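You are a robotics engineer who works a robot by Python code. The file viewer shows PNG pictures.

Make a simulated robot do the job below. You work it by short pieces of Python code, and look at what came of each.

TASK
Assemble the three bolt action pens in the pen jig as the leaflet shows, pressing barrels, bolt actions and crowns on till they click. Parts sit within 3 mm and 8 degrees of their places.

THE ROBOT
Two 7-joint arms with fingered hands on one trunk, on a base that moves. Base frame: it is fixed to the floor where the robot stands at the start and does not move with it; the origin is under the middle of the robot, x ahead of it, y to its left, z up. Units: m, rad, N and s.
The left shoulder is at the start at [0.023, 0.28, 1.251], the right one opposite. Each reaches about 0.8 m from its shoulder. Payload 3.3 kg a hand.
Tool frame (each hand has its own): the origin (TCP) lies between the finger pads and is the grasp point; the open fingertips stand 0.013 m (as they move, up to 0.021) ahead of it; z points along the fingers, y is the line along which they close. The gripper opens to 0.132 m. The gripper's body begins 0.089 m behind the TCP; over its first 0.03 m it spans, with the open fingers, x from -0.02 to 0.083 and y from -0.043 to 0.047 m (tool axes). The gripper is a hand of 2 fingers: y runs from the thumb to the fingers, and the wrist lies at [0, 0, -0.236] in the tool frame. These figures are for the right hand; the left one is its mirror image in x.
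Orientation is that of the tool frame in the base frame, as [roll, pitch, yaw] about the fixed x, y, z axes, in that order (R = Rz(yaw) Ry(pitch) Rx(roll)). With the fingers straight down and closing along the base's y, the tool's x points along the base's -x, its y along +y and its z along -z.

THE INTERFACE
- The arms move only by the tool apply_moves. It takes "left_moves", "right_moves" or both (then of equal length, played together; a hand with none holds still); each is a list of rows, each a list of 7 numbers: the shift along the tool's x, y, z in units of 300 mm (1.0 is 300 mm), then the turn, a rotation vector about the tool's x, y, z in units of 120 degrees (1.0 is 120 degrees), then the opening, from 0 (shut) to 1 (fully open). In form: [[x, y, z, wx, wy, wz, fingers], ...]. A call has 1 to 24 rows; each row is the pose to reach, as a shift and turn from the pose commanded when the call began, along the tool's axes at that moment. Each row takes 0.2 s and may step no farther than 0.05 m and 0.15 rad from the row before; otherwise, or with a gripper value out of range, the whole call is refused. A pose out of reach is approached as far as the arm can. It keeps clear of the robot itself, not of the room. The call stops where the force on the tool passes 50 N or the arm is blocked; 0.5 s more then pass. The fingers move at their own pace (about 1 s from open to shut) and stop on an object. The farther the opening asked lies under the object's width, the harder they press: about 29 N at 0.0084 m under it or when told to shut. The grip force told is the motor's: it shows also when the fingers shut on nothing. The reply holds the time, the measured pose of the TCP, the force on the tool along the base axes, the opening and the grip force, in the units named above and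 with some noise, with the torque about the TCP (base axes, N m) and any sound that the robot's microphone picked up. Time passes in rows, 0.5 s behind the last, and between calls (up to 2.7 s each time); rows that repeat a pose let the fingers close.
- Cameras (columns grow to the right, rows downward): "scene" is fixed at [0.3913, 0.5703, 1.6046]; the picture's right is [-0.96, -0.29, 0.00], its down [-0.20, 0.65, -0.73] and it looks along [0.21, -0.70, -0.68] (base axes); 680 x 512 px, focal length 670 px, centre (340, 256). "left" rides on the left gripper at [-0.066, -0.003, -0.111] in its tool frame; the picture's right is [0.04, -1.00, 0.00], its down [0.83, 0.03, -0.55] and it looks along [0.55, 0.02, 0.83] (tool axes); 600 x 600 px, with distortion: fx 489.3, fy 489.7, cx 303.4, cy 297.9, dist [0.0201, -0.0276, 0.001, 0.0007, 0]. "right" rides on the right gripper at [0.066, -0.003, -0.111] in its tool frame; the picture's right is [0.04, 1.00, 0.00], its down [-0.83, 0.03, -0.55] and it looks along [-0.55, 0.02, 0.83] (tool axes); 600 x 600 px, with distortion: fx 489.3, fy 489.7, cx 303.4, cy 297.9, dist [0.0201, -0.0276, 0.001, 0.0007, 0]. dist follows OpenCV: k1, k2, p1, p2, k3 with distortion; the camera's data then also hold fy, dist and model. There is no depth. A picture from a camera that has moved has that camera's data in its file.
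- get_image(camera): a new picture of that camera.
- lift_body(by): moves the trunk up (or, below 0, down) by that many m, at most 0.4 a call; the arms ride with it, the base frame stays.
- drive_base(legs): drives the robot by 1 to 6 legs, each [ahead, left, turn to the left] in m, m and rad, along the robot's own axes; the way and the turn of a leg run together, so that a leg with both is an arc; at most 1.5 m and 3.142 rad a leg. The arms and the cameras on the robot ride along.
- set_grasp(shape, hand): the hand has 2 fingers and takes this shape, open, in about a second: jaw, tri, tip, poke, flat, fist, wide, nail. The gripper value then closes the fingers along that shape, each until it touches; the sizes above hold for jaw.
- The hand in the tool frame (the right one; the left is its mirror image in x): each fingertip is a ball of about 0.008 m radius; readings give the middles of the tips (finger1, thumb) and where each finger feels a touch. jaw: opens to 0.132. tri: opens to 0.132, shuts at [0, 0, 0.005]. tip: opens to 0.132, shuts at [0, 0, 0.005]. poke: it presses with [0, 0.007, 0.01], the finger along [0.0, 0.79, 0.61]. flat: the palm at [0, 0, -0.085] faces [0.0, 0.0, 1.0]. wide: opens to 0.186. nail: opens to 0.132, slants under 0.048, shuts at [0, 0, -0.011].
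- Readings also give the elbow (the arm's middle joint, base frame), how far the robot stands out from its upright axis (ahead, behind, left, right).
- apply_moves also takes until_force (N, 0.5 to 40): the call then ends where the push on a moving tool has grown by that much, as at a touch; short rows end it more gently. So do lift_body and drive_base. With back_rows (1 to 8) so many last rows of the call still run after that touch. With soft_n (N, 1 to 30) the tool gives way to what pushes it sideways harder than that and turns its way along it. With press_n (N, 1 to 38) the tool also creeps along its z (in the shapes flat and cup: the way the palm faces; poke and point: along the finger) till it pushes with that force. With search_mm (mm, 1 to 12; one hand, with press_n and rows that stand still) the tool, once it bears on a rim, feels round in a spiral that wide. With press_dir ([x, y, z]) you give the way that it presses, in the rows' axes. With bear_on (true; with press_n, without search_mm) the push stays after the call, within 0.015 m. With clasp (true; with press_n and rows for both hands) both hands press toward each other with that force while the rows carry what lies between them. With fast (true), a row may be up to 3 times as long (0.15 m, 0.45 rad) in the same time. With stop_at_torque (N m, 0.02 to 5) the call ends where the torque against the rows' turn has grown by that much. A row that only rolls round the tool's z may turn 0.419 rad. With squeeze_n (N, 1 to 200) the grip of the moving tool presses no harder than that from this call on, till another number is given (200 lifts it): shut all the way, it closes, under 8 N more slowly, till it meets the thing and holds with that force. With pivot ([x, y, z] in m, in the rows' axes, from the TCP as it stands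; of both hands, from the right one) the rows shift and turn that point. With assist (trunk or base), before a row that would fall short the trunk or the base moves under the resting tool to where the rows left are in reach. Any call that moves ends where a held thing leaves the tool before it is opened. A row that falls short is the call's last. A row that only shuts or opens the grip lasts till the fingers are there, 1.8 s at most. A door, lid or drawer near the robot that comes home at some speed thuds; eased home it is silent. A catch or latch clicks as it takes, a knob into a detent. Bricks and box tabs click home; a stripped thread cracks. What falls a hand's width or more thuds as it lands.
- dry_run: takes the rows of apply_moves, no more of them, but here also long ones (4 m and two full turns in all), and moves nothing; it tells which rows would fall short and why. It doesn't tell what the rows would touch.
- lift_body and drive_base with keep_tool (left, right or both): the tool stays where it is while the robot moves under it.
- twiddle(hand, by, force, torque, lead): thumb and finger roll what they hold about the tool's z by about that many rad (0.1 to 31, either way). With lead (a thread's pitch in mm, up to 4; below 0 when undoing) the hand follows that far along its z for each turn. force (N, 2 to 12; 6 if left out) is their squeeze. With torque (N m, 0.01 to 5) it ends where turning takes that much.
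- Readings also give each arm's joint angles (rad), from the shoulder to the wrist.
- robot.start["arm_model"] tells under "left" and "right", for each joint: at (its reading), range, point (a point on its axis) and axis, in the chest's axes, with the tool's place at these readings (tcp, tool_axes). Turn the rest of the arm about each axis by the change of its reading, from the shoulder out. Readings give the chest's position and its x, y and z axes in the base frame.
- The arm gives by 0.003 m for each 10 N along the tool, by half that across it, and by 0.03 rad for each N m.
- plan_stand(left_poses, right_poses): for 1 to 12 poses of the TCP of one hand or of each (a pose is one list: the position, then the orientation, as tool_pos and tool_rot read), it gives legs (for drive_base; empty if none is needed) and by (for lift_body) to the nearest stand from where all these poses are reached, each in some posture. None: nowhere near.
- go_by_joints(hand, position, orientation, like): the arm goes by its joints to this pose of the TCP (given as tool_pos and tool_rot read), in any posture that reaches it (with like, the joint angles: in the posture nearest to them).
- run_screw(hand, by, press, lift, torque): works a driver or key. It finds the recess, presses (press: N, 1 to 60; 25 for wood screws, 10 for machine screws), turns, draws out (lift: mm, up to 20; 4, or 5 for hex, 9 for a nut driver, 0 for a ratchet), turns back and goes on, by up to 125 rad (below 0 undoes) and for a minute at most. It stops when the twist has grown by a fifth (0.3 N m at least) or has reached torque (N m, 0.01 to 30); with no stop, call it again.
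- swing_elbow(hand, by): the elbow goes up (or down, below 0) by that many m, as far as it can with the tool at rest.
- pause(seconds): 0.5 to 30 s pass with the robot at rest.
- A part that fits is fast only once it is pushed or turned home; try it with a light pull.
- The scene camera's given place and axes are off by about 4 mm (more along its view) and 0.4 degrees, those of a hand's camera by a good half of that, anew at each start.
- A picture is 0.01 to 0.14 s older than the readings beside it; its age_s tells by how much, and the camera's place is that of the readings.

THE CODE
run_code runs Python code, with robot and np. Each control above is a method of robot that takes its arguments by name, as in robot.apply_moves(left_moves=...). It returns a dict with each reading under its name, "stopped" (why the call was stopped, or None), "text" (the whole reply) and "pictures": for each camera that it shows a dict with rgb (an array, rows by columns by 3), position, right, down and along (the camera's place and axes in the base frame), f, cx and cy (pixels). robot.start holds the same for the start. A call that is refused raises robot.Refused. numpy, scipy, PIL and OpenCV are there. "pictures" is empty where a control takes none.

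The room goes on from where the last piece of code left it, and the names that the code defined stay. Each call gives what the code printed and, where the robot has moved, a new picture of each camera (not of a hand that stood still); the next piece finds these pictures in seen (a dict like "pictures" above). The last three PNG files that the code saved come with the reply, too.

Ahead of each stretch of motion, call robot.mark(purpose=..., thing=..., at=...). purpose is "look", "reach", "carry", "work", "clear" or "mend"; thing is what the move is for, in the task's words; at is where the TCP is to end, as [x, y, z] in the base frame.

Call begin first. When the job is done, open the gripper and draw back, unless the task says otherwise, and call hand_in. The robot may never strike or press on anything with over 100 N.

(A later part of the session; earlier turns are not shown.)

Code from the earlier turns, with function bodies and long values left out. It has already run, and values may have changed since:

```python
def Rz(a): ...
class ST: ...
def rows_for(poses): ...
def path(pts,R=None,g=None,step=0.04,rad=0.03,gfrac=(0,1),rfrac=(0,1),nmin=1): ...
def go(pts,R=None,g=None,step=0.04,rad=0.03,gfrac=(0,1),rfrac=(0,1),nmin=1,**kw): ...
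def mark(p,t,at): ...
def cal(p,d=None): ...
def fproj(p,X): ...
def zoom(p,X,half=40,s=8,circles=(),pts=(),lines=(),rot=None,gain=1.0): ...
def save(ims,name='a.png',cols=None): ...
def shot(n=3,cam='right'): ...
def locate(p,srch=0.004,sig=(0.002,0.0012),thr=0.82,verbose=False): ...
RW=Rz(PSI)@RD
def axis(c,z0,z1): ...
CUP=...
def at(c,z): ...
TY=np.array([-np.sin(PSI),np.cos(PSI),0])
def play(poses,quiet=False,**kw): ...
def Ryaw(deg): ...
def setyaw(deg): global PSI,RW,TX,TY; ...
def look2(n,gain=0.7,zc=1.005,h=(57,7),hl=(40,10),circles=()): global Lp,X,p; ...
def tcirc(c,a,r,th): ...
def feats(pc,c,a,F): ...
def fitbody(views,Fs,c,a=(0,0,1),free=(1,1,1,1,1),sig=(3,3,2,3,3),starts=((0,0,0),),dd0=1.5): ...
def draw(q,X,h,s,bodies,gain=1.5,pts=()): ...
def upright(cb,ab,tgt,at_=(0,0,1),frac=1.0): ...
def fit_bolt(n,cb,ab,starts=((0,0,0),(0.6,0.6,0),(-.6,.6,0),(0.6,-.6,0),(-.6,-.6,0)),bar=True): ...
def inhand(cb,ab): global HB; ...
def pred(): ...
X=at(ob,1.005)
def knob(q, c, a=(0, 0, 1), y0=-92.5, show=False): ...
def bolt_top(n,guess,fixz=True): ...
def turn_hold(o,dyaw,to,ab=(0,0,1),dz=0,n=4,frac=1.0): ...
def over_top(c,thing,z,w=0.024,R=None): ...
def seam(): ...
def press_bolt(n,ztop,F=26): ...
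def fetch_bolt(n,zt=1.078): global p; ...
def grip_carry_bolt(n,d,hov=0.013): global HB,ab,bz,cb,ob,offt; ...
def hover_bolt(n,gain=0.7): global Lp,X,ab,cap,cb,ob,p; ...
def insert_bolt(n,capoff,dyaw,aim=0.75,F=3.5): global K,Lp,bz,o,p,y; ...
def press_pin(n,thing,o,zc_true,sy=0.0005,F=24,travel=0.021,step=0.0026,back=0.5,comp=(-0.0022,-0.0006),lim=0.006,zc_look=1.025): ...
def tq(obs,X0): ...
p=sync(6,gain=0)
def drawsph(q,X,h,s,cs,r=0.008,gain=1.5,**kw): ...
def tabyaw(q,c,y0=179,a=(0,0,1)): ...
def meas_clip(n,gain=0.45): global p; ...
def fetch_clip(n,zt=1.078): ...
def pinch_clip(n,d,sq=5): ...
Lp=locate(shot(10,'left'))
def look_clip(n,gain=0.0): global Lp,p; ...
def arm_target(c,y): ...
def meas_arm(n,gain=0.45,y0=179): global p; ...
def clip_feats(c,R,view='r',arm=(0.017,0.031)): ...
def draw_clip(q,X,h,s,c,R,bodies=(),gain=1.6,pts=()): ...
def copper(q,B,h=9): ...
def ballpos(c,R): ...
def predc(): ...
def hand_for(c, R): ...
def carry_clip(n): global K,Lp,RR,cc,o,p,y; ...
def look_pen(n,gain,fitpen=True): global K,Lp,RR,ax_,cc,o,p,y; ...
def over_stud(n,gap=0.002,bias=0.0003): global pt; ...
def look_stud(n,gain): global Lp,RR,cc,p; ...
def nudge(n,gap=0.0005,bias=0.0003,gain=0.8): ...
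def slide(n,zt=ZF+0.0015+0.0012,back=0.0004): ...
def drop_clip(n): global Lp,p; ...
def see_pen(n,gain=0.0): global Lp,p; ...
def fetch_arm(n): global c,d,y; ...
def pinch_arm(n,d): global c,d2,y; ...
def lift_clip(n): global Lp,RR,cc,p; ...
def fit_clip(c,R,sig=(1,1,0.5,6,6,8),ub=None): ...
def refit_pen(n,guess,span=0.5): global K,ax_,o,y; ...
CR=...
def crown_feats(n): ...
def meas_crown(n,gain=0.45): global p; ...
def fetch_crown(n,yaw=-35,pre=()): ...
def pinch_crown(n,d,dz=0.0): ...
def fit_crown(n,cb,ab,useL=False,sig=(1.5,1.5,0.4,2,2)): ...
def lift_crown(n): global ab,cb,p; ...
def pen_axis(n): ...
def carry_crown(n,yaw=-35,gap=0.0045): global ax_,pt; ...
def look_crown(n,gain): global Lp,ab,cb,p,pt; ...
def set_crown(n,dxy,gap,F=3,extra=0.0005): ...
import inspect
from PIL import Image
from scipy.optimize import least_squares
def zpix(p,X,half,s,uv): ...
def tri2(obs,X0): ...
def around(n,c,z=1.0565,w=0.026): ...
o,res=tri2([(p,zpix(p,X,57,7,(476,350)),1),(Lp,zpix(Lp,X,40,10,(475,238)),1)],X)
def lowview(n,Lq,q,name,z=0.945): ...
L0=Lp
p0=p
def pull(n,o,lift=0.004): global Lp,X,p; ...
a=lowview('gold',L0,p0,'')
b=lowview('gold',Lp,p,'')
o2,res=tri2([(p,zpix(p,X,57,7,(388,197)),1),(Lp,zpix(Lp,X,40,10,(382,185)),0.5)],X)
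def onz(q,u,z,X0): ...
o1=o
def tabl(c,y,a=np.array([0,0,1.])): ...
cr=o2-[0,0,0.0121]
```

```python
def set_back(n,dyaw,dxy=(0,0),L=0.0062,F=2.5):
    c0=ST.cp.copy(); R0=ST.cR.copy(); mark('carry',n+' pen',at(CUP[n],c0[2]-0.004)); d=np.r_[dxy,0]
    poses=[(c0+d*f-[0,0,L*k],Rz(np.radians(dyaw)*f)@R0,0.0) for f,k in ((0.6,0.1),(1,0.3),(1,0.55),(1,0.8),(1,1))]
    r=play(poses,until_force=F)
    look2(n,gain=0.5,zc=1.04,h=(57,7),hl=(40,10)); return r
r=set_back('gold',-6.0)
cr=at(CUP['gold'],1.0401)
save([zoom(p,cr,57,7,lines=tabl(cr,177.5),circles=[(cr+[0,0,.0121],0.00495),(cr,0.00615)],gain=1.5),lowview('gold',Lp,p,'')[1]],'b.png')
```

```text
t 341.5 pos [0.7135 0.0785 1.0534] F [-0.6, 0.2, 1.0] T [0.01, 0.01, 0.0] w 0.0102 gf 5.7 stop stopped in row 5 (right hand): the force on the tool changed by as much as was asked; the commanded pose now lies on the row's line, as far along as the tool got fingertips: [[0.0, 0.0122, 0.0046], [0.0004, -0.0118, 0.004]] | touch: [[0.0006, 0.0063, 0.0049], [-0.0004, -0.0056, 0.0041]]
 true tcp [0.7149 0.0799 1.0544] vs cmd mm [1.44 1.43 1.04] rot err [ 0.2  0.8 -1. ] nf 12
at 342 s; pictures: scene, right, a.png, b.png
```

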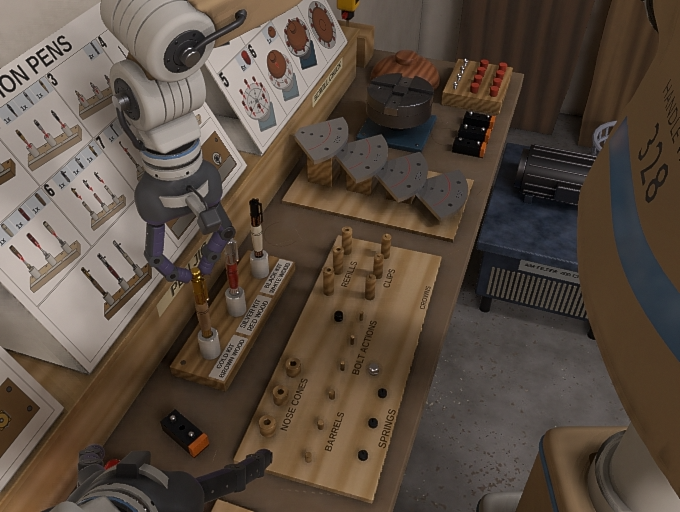

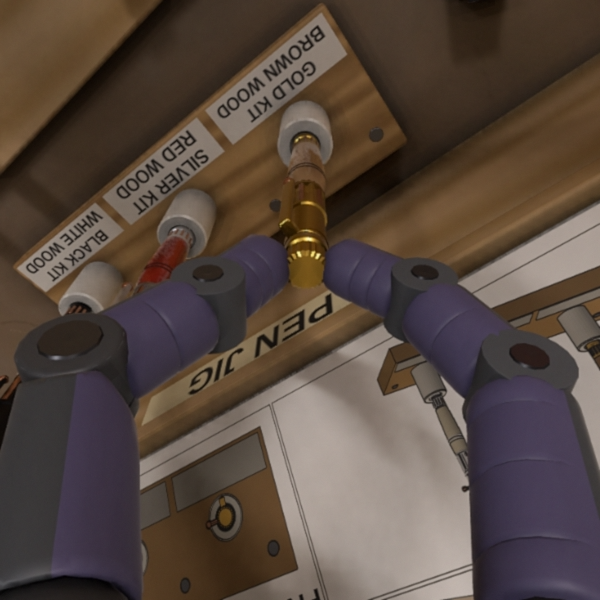

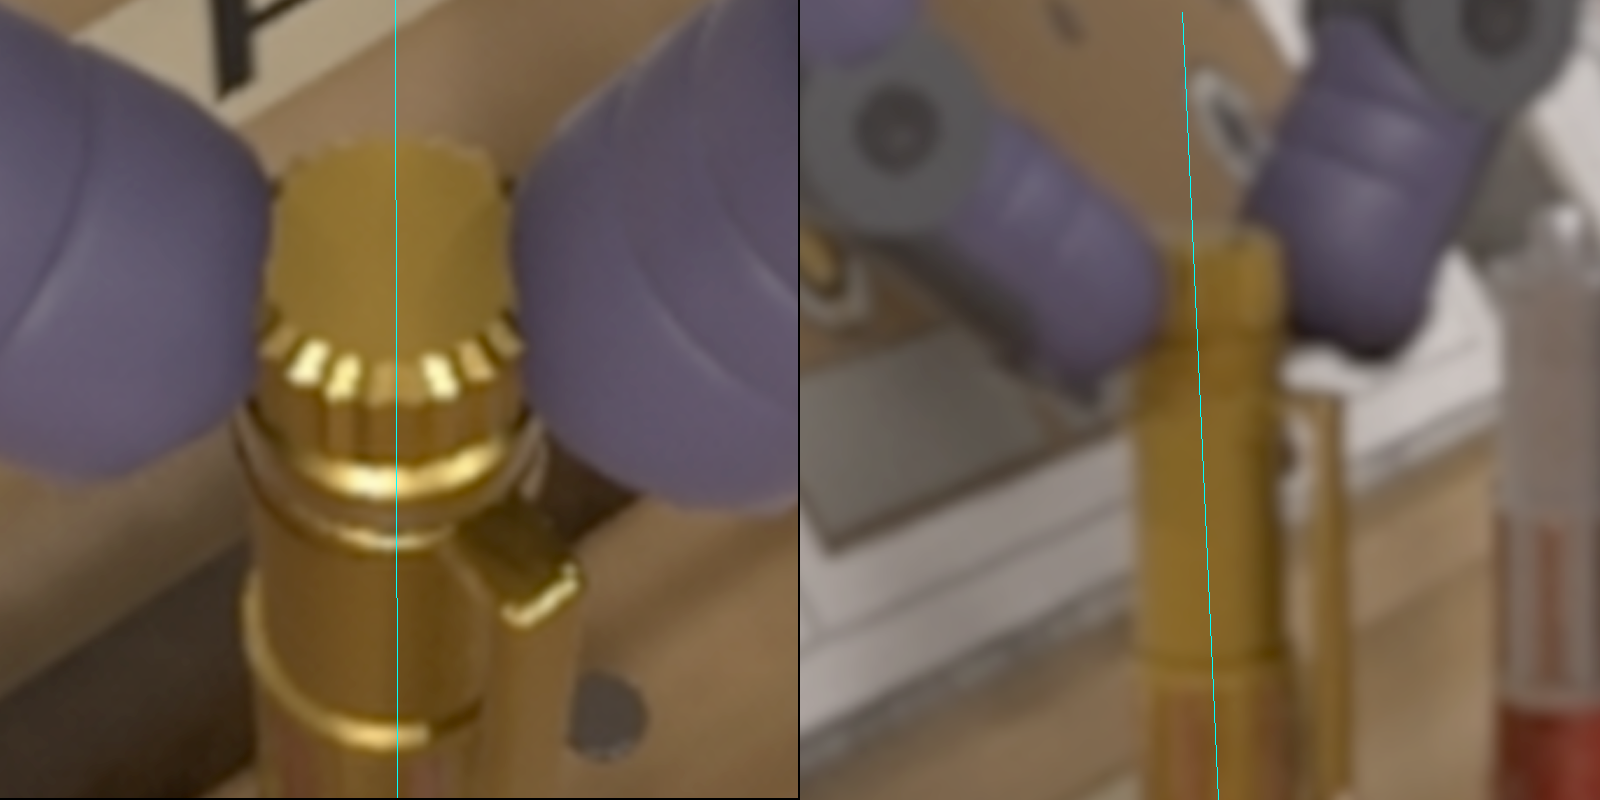

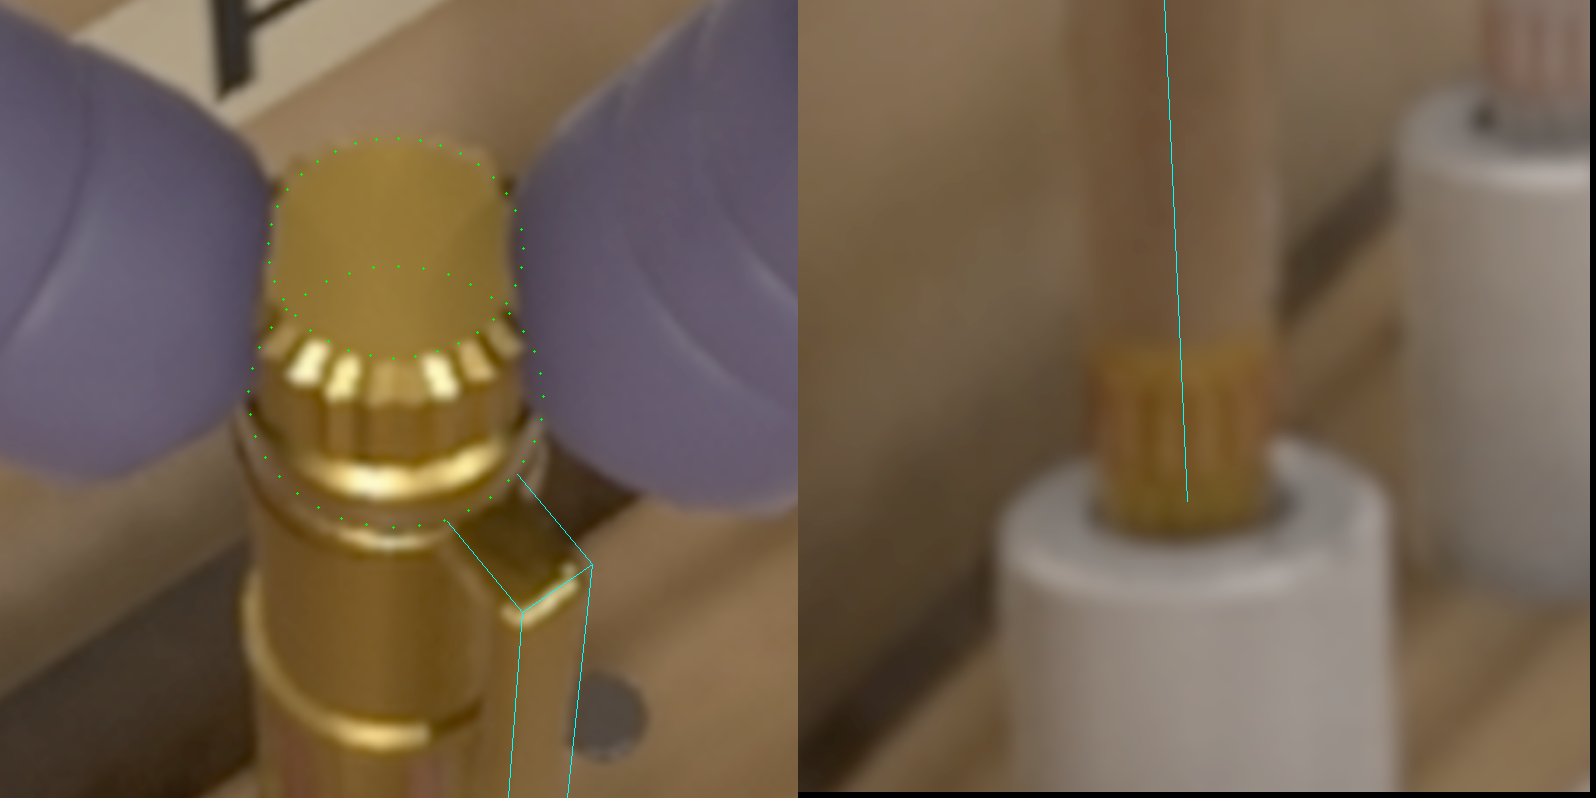

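```python
def let_go(n,z=1.074,w=0.021):
    c0=ST.cp.copy(); mark('clear',n+' pen',at(c0,z)); g=w/0.132
    r=play([(c0+[0,0,0.0005],ST.cR,g),(c0+[0,0,0.004],ST.cR,g),(at(c0,z),ST.cR,g)],squeeze_n=20)
    look2(n,gain=0.7,zc=1.04,h=(57,7),hl=(40,10)); return r
r=let_go('gold')
```

```text
t 343.3 pos [0.7122 0.0793 1.073 ] F [0.4, -0.6, 0.3] T [0.01, 0.02, 0.02] w 0.0205 gf 0.0 stop None fingertips: [[-0.0001, 0.0178, 0.0048], [0.0007, -0.0188, 0.0038]]
 true tcp [0.7132 0.0793 1.0741] vs cmd mm [-1.05  0.12  0.14] rot err [ 1.1  0.9 -1.4] nf 15
at 343 s; pictures: scene, right, a.png
```

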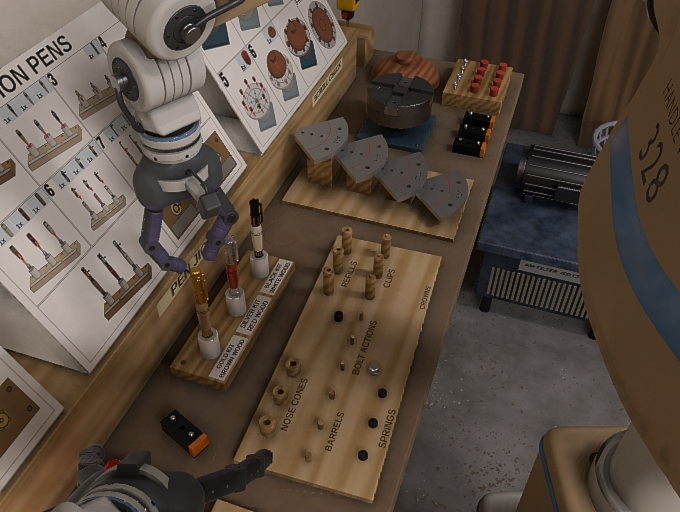

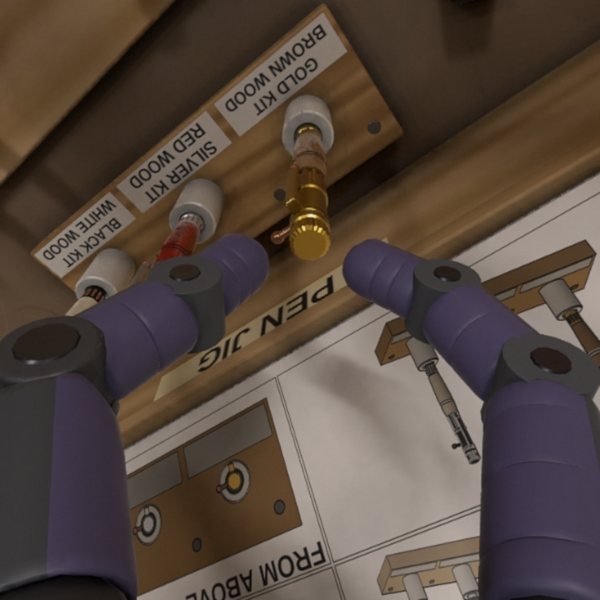

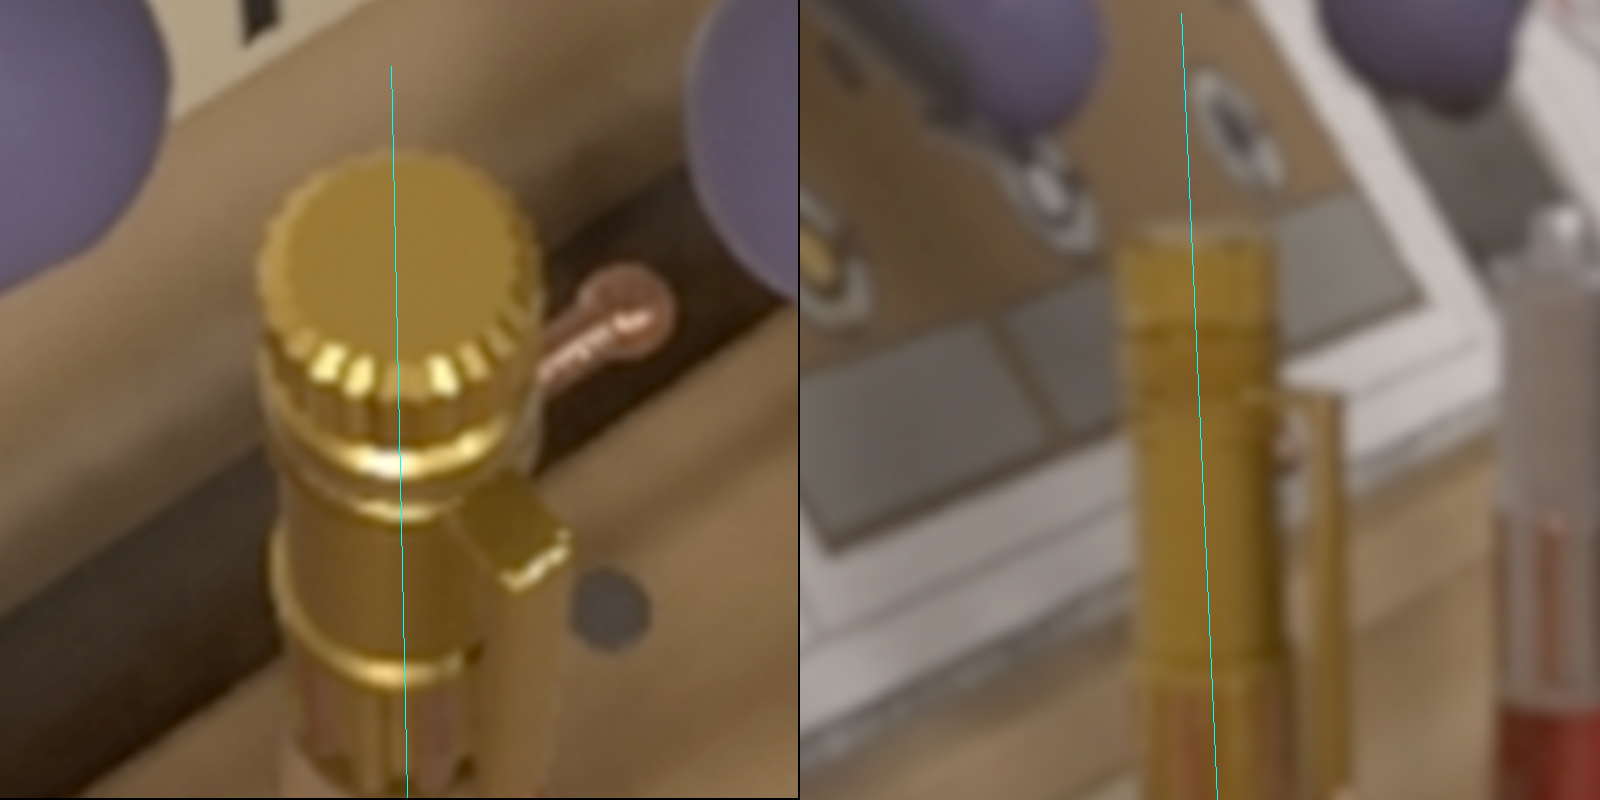

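```python
def report(n,top_r,top_l,kn,tab):
    o,res=tri2([(p,zpix(p,X,57,7,top_r),1),(Lp,zpix(Lp,X,40,10,top_l),0.7)],X)
    a=o-at(CUP[n],0.918); a/=np.linalg.norm(a); print('top',o,'off',((o-CUP[n])[:2]*1e3).round(2),'res',res.round(2))
    for nm,uv,dz in (('knob',kn,0.0196),('tab',tab,0.0125)):
        if uv is None: continue
        c_=o-a*dz; e=onz(p,zpix(p,X,57,7,uv),c_[2],X); e=onz(p,zpix(p,X,57,7,uv),c_[2]-(e-c_)[:2]@a[:2],X); d=e-c_
        print(nm,'r',round(np.hypot(*d[:2])*1e3,2),'yaw',round(np.degrees(np.arctan2(d[1],d[0]))%360,1))
    return o
o=report('gold',(402,258),(395,232),(628,312),(537,562))
print('targets',360-92.55,177.45)
```

```text
top [0.7158 0.0797 1.0527] off [ 0.15 -0.53] res [-0.06 -0.04  0.24  0.06]
knob r 13.22 yaw 264.3
tab r 10.77 yaw 175.4
targets 267.45 177.45
at 343 s; pictures: none, as the robot has not moved
```

```python
c,d=fetch_crown('silver',-35,pre=[ST.cp+np.array([-0.04,-0.005,0.008])])
```

```text
t 346.3 pos [0.499  0.0435 0.9233] F [1.0, 0.3, 0.1] T [0.02, 0.0, -0.03] w 0.0206 gf 0.0 stop None fingertips: [[-0.0001, 0.0178, 0.0048], [0.0007, -0.0188, 0.0038]]
 true tcp [0.5007 0.044  0.9228] vs cmd mm [ 0.94  1.57 -2.18] rot err [-2.6  2.3 -0.3] nf 1
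[0.4985 0.0428 0.9026] in tool [ 1.13 -2.32 20.22]
t 347.4 pos [0.4997 0.0407 0.9059] F [-0.4, 0.4, -0.2] T [-0.01, -0.01, 0.0] w 0.0206 gf 0.0 stop None fingertips: [[-0.0001, 0.0178, 0.0048], [0.0007, -0.0188, 0.0038]]
 true tcp [0.4994 0.042  0.9049] vs cmd mm [ 1.19 -0.47 -1.07] rot err [-1.4  5.1  0.7] nf 1
[0.4965 0.0447 0.9026] in tool [3.98 0.56 2.33]
at 347 s; pictures: scene, right, b.png
```

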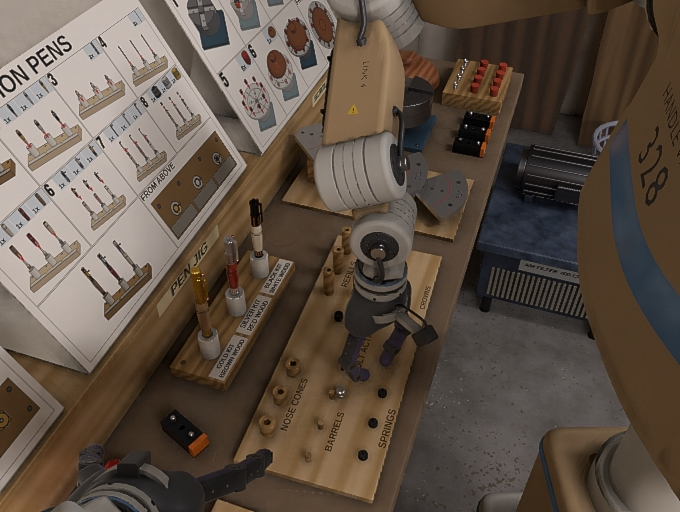

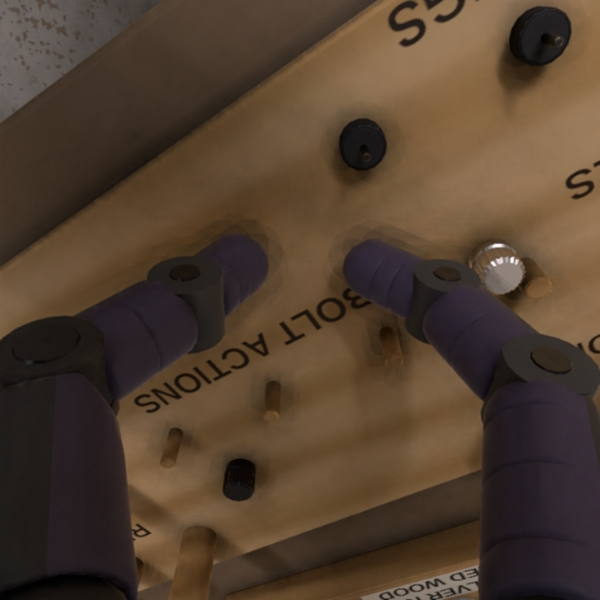

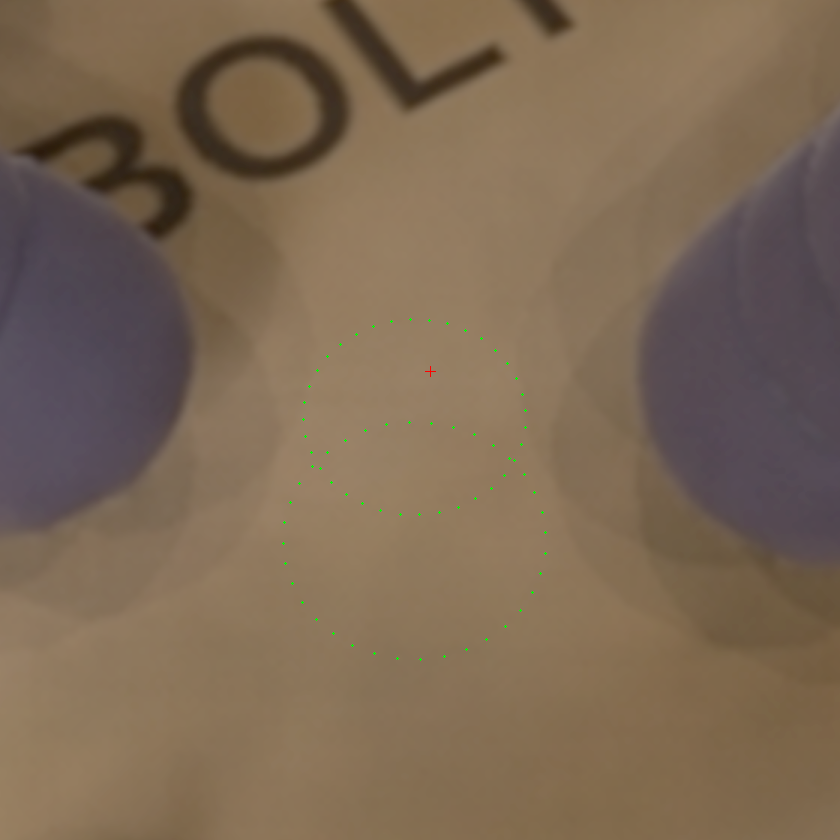

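```python
sc=shot(4,'scene')
print(fproj(cal(sc),np.array([0.500,0.0428,0.897])))
e=onz(p,np.array([502,275.]),0.9026,np.array([0.53,0.09,0.9])); print(e)
e2=onz(sc,np.array([340,392.]),0.898,np.array([0.53,0.09,0.9])); print(e2, onz(sc,np.array([374,369.]),0.898,np.array([0.53,0.09,0.9])))
Lp=locate(shot(6,'left'))
save([zoom(p,e,65,6,gain=1.6),zoom(sc,e,40,10,gain=1.6)])
Image.fromarray(Lp['rgb'].astype(np.uint8)[::-1,::-1]).save('l.png')
print(ST.r['text'])
```

```text
[374.2949 369.6558]
[0.5296 0.087  0.9026]
[0.5326 0.0902 0.898 ] [0.5005 0.0426 0.898 ]
time_s: 347.4
left_tool_pos: [0.6126, 0.3168, 1.0735]
left_tool_rot: [3.135, -0.818, -1.299]
left_wrist_force: [0.1, 0.0, 0.0]
left_torque: [-0.01, 0.03, 0.02]
left_width: 0.1322
left_gripper_force: 0.0
left_shape: jaw
left_fingertips: [[0.0005, 0.0733, 0.0047], [0.0003, -0.0747, 0.0049]]
left_joint angles: [1.333, 0.356, -1.571, 1.126, -0.833, 0.442, -0.763]
left_elbow: [0.3489, 0.5711, 1.3343]
right_tool_pos: [0.4997, 0.0407, 0.9059]
right_tool_rot: [-3.137, -0.001, 2.531]
right_wrist_force: [-0.4, 0.4, -0.2]
right_torque: [-0.01, -0.01, 0.0]
right_width: 0.0206
right_gripper_force: 0.0
right_shape: jaw
right_fingertips: [[-0.0001, 0.0178, 0.0048], [0.0007, -0.0188, 0.0038]]
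right_joint angles: [1.314, 0.394, -2.086, 1.826, -1.025, -0.379, 2.295]
right_elbow: [0.5512, -0.1236, 1.3154]
right joints allow a turn about the tool's z of: [0.873, -5.411]
trunk travel left (down, up): [-0.686, 0.075]
robot x, y, heading: [0.1723, 0.1496, 0.298]
stands out: [0.557, 0.312, 0.419, 0.436]
chest position: [0.1762, 0.1487, 1.4013]
chest axes: [[0.9565, 0.2917, -0.0052], [-0.2917, 0.9565, 0.0001], [0.0049, 0.0015, 1.0]]
at 347 s; pictures: a.png, l.png
```

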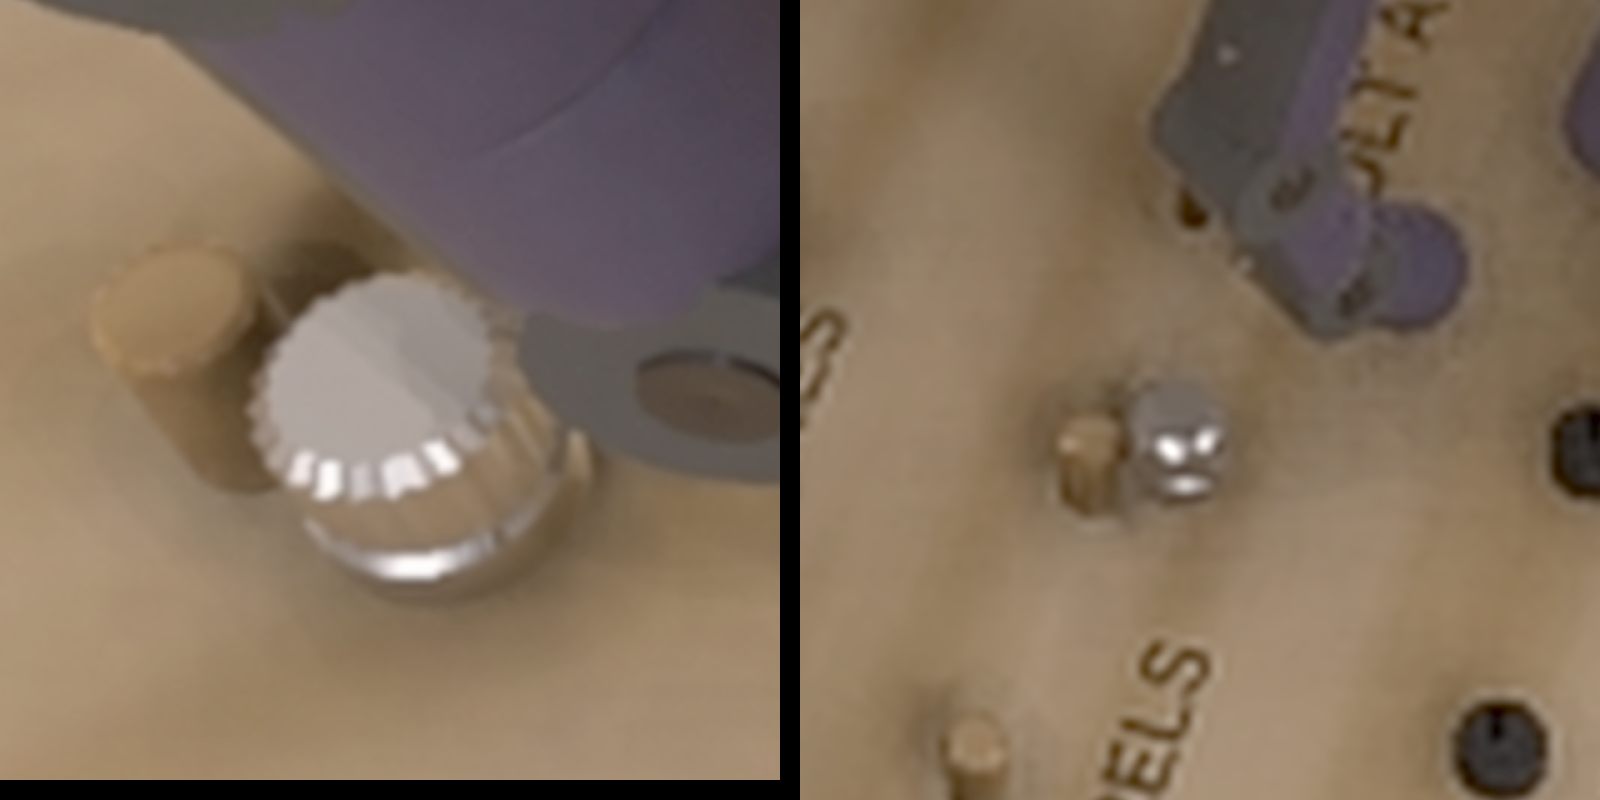

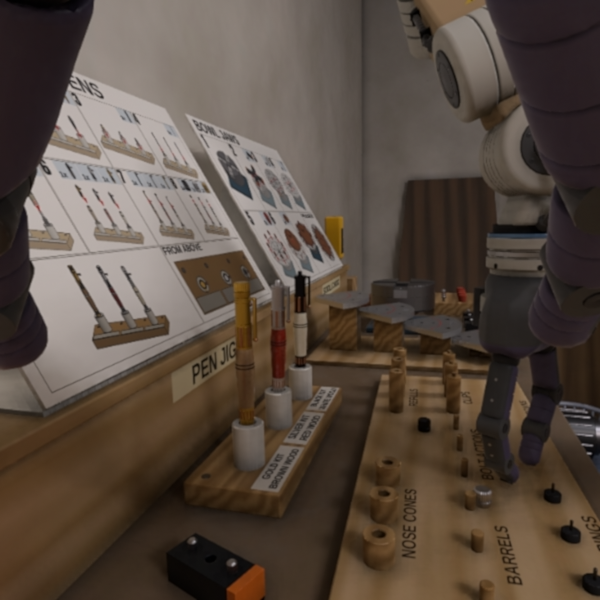

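```python
E=e.copy()
ct,res=tri2([(p,zpix(p,E,65,6,(378,372)),1),(Lp,None,0)][:1]+[(sc,zpix(sc,E,40,10,(378,410)),0.3)],E); print('crown',ct,res)
pn,res=tri2([(p,zpix(p,E,65,6,(172,306)),1),(sc,zpix(sc,E,40,10,(290,438)),0.3)],E); print('pin',pn,res)
c1=onz(p,zpix(p,E,65,6,(378,372)),0.9026,E); print(c1)
for z in (0.9,0.9025,0.905):
    q=onz(p,zpix(p,E,65,6,(172,306)),z,E); print(z,q,np.linalg.norm((q-c1)[:2])*1e3,np.degrees(np.arctan2(*(q-c1)[1::-1])))
q=onz(p,zpix(p,E,65,6,(172,306)),0.9025,E)
save([zoom(p,E,65,6,gain=1.6,circles=[(c1,.00495),(at(c1,.8905),.0055),(q,.0033),(at(q,.8905),.0033)]),zoom(Lp,E,30,13,gain=1.6,circles=[(c1,.00495),(at(c1,.8905),.0055),(q,.0033),(at(q,.8905),.0033)])])
```

```text
crown [0.5325 0.0872 0.9   ] [-0.0009  0.0147  0.115   0.1887]
pin [0.5419 0.0942 0.8991] [-0.0015  0.019   0.1405  0.2409]
[0.5305 0.087  0.9026]
0.9 [0.5412 0.094  0.9   ] 12.769171981286124 33.44931079694944
0.9025 [0.5391 0.0937 0.9025] 10.882756040897908 38.109279189966855
0.905 [0.537  0.0934 0.905 ] 9.097888438197248 44.65672365886765
at 347 s; pictures: a.png
```

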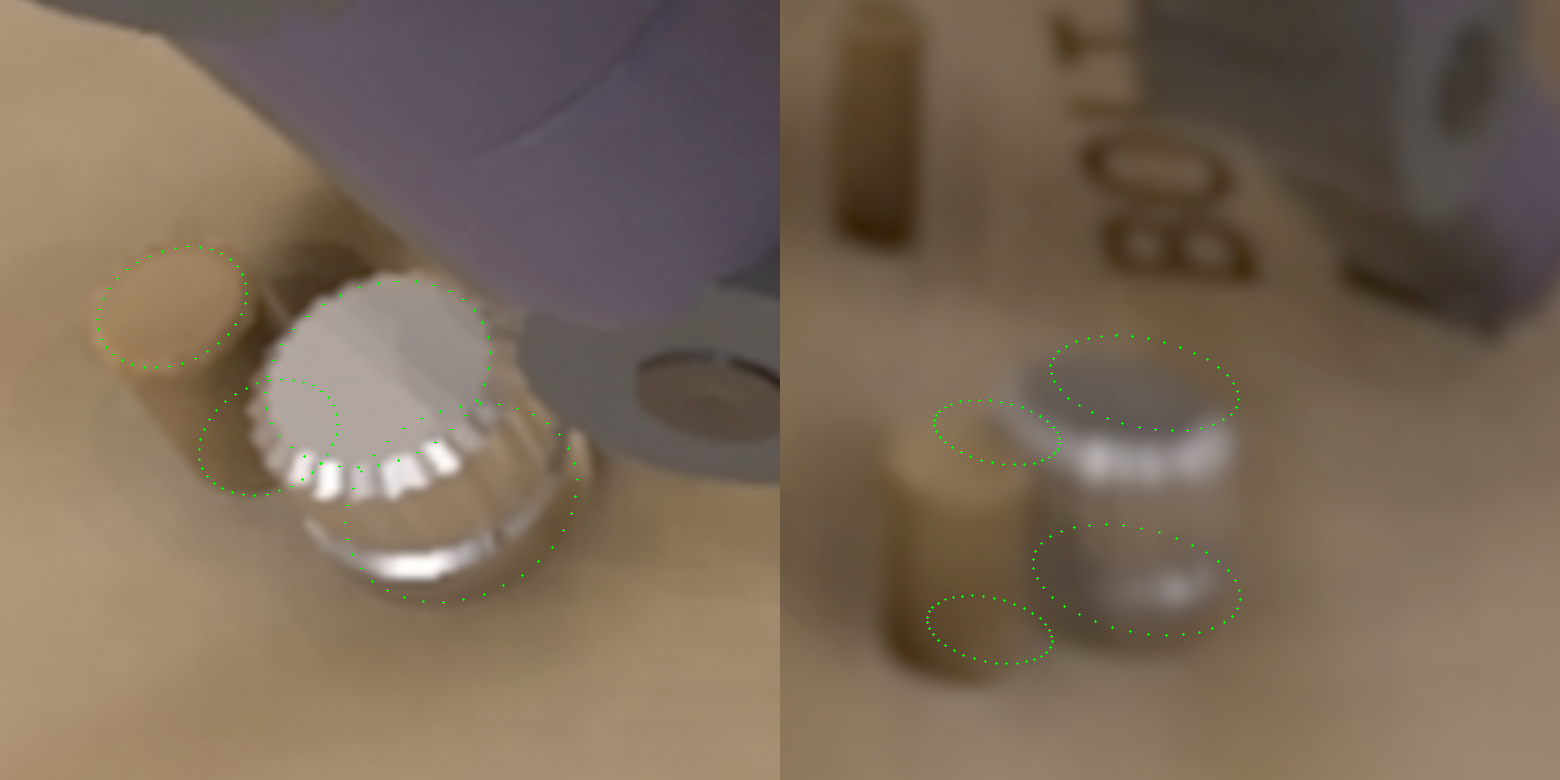

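```python
for b_,t_ in (((388,331),(396,361)),((273,386),(272,415)),((175,434),(168,462))):
    B=onz(p,np.array(b_,float),0.8905,E)
    zz=least_squares(lambda z:fproj(cal(p),at(B,z[0]))-t_,[0.905],x_scale=1e-3); print(B,zz.x,zz.fun)
print(onz(p,np.array([238,487.]),0.9026,E), CR)
print(onz(p,np.array([362,143.]),0.8935,E),onz(p,np.array([540,35.]),0.8935,E))
```

```text
[0.5393 0.0493 0.8905] [0.9054] [-1.018   0.2353]
[0.5392 0.0039 0.8905] [0.904] [-1.2879 -0.102 ]
[ 0.5396 -0.0418  0.8905] [0.9032] [-0.8834 -0.2509]
[ 0.5656 -0.0296  0.9026] {'gold': array([0.5722, 0.1965, 0.9026]), 'silver': array([0.4985, 0.0428, 0.9026]), 'black': array([ 0.5704, -0.0335,  0.9026])}
[0.4806 0.0717 0.8935] [0.481  0.1166 0.8935]
at 347 s; pictures: none, as the robot has not moved
```

```python
setyaw(35); CR['silver']=np.array([0.5315,0.087,0.9026]); c=CR['silver']; h=c-0.0004*TY
poses=path([at(ST.cp,0.945),at(h,0.945),at(h,0.934)],g=0.021/0.132,R=RW,rad=0.02,nmin=10,rfrac=(0.2,0.92))
print(len(poses), robot.dry_run(right_moves=rows_for(poses))['text'][:300])
mark('mend','silver crown',at(c,0.9058))
r=play(poses)
c,d=meas_crown('silver',0.7)
```

```text
14 every row is in reach
right fingertips at the last pose, as now bent (base frame): [[0.521, 0.1, 0.931], [0.542, 0.07, 0.932]]
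t 350.5 pos [0.5301 0.0854 0.9362] F [-1.1, 0.8, -0.3] T [-0.01, -0.01, 0.02] w 0.0206 gf 0.0 stop None fingertips: [[-0.0001, 0.0178, 0.0048], [0.0007, -0.0188, 0.0038]]
 true tcp [0.5309 0.0874 0.9371] vs cmd mm [-0.8   0.77  3.13] rot err [-0.8  2.2 -5.7] nf 4
[0.5319 0.0893 0.9026] in tool [-1.88  0.95 34.53]
at 351 s; pictures: scene, right, b.png
```

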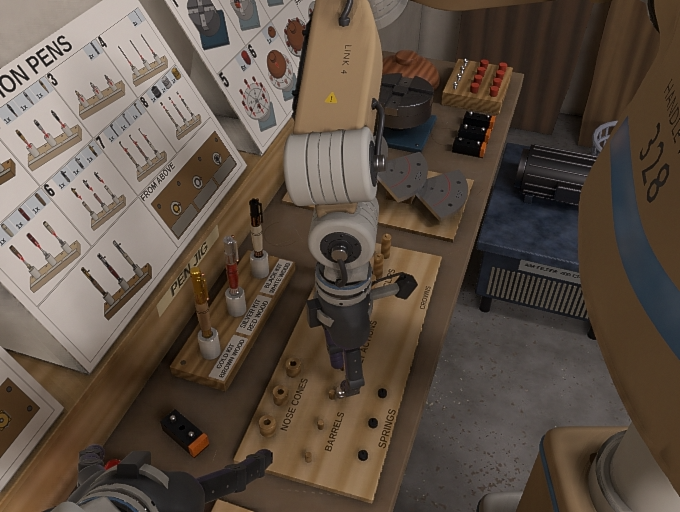

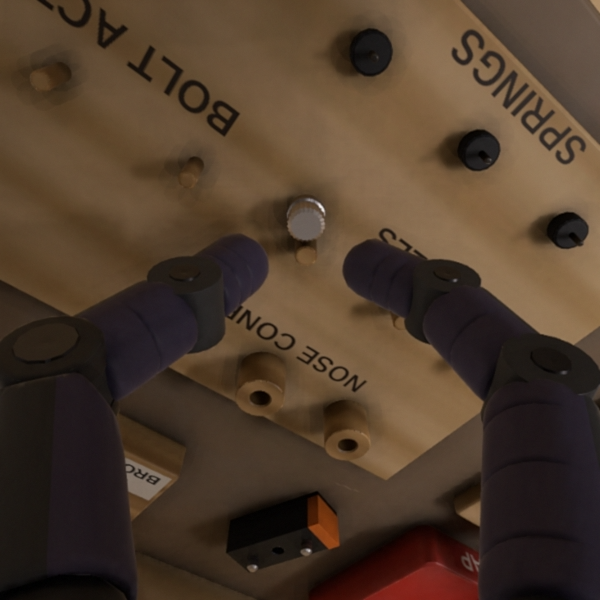

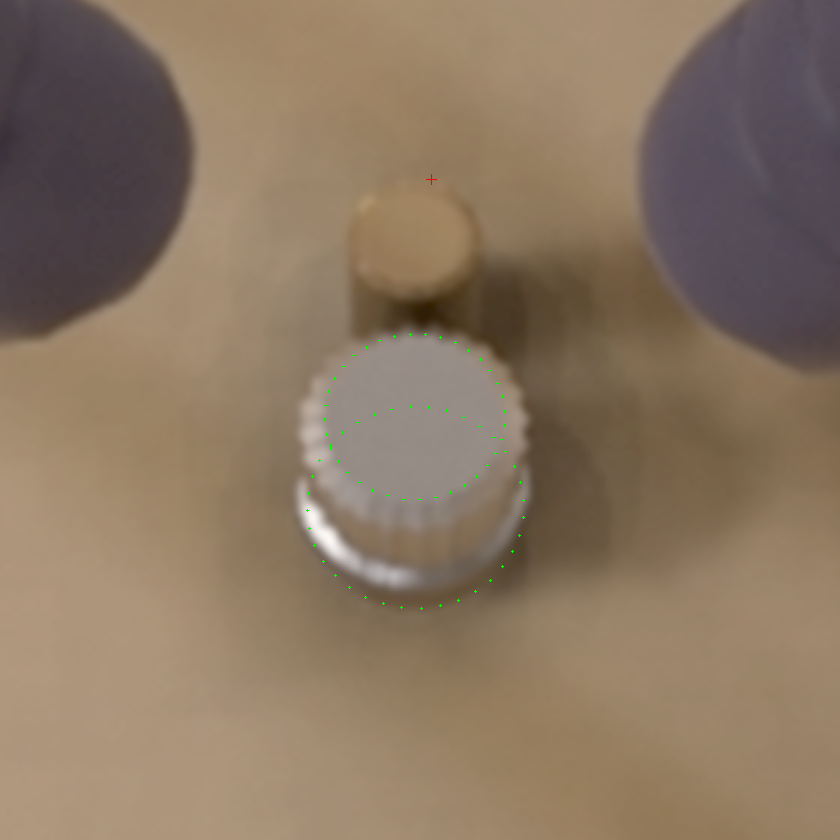

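```python
CR['silver']=c.copy(); h=c-0.0004*TY
mark('reach','silver crown',at(c,0.9058))
r=go([at(h,0.92),at(h,0.9072)],nmin=6,until_force=4)
c,d=meas_crown('silver')
```

```text
t 352.2 pos [0.5314 0.0881 0.907 ] F [0.5, 0.7, 0.3] T [-0.06, -0.01, 0.01] w 0.0206 gf 0.0 stop None fingertips: [[-0.0001, 0.0178, 0.0048], [0.0007, -0.0188, 0.0038]]
 true tcp [0.5315 0.0893 0.9066] vs cmd mm [-0.68  0.33 -0.57] rot err [-0.5  0.2 -6.2] nf 2
[0.5317 0.0891 0.9026] in tool [-0.08 -0.35  4.03]
at 352 s; pictures: scene, right, b.png
```

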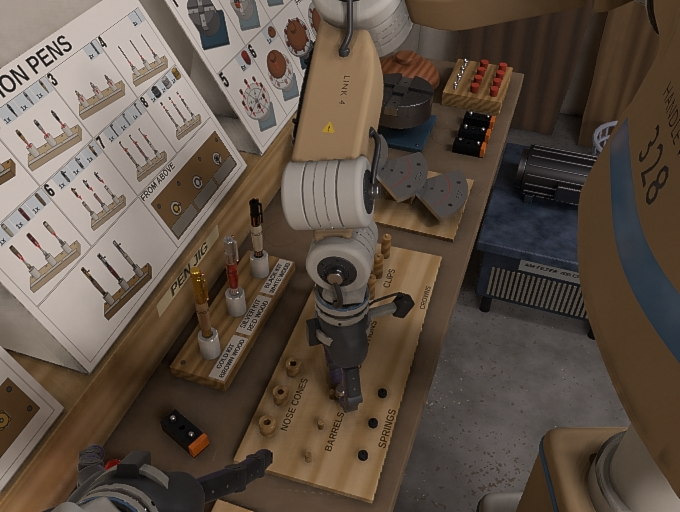

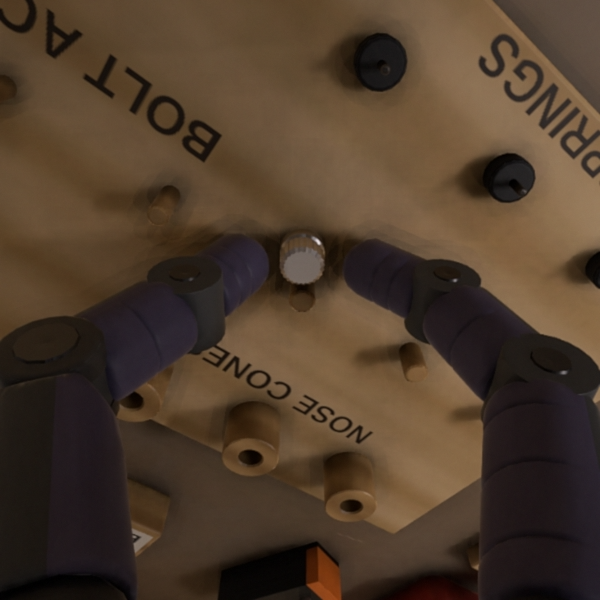

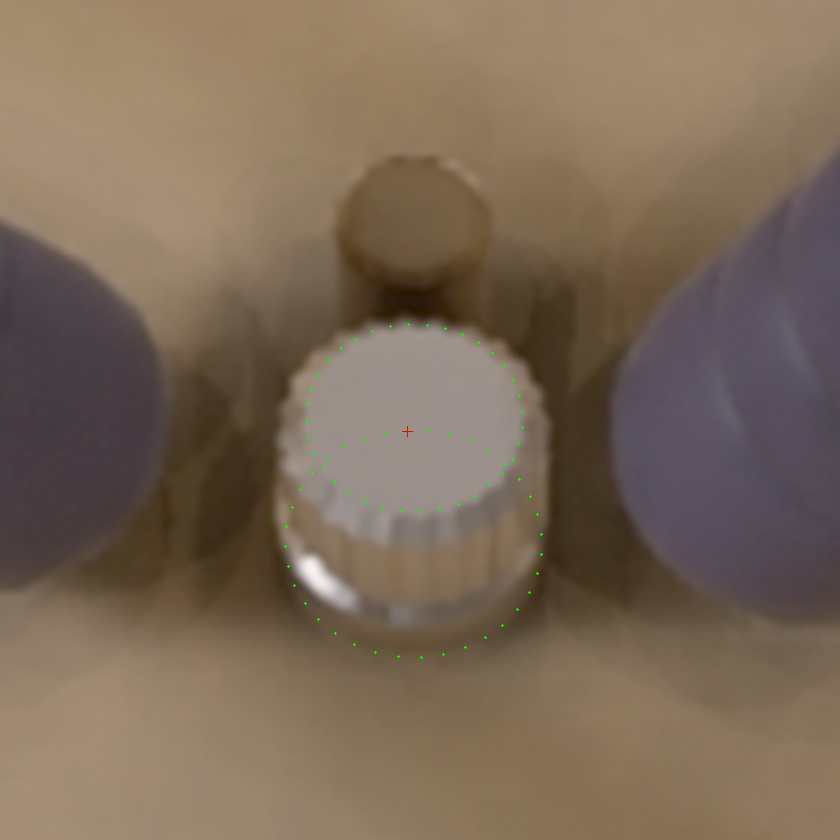

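```python
c,d=pinch_crown('silver',np.array([0,0.4,0]),-0.0011)
print(ST.r['right_width'])
```

```text
t 353.4 pos [0.5316 0.0865 0.9067] F [-0.5, -0.7, 0.5] T [0.03, -0.05, -0.03] w 0.0095 gf 4.1 stop None fingertips: [[0.0004, 0.0125, 0.0043], [0.0004, -0.0121, 0.004]] | touch: [[0.0001, 0.0059, 0.0054], [-0.0003, -0.0059, 0.0048]]
 true tcp [0.5319 0.0886 0.9063] vs cmd mm [ 0.05 -0.49  0.45] rot err [ 0.6  0.3 -5.9] nf 2
[0.5318 0.089  0.9026] in tool [-0.18  0.34  3.69]
0.0095
at 353 s; pictures: scene, right, b.png
```

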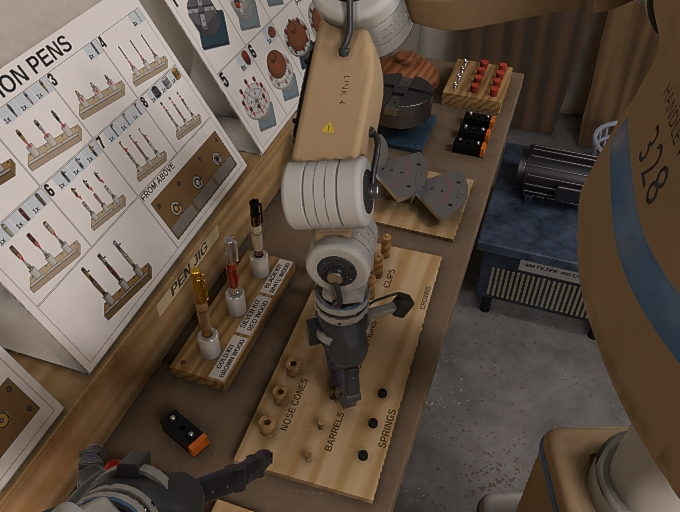

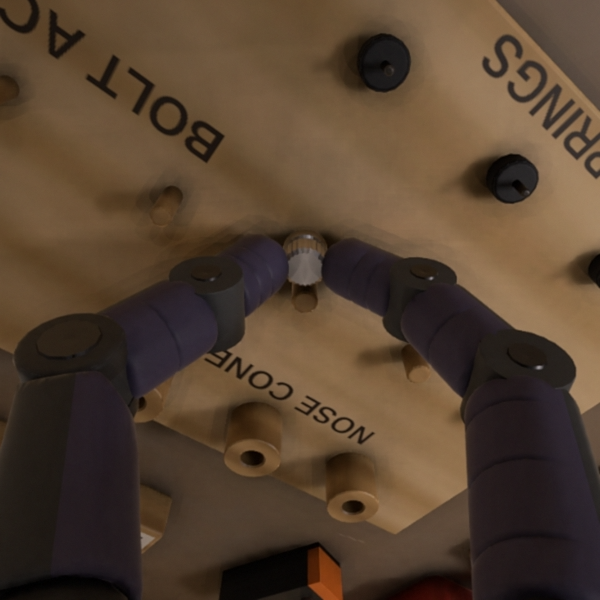

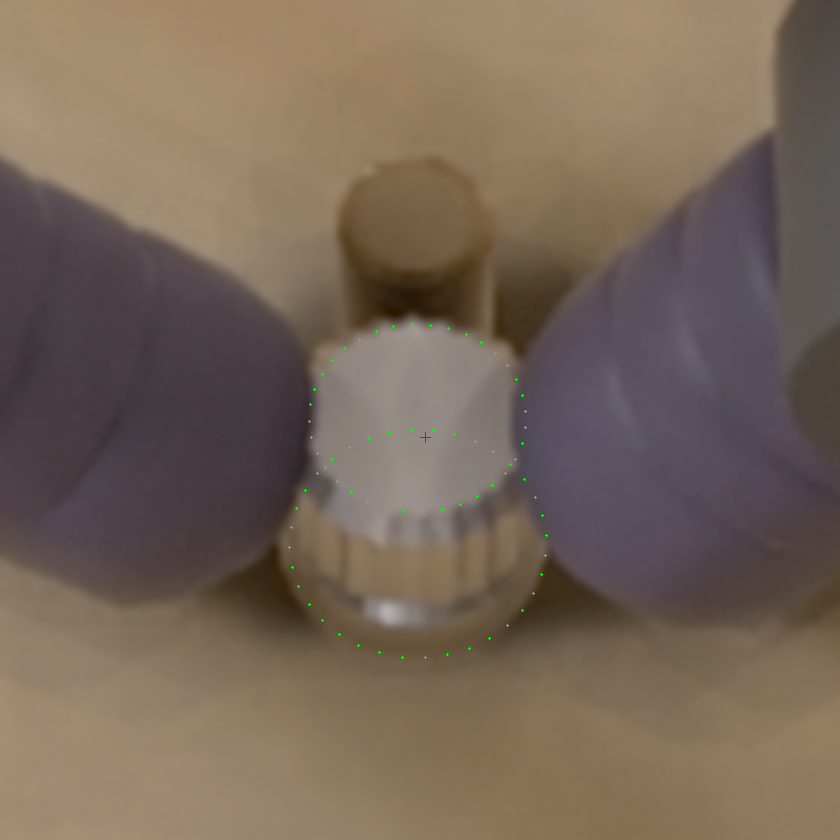

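```python
r=lift_crown('silver')
```

```text
t 354.6 pos [0.5309 0.0871 0.9191] F [0.0, -1.1, 0.2] T [0.03, 0.02, 0.0] w 0.0096 gf 4.2 stop None fingertips: [[0.0004, 0.0125, 0.0043], [0.0004, -0.0121, 0.004]] | touch: [[0.0008, 0.0061, 0.0048], [-0.0005, -0.0069, 0.0046]]
 true tcp [0.5324 0.0895 0.9198] vs cmd mm [0.52 0.39 3.  ] rot err [-1.2  2.  -6.8] nf 3
crown bottom [0.5322 0.0896 0.9043] axis [ 0.    -0.004  1.   ] score 12.4 in tool [ 0.05  0.22 15.52]
at 355 s; pictures: scene, right, b.png
```

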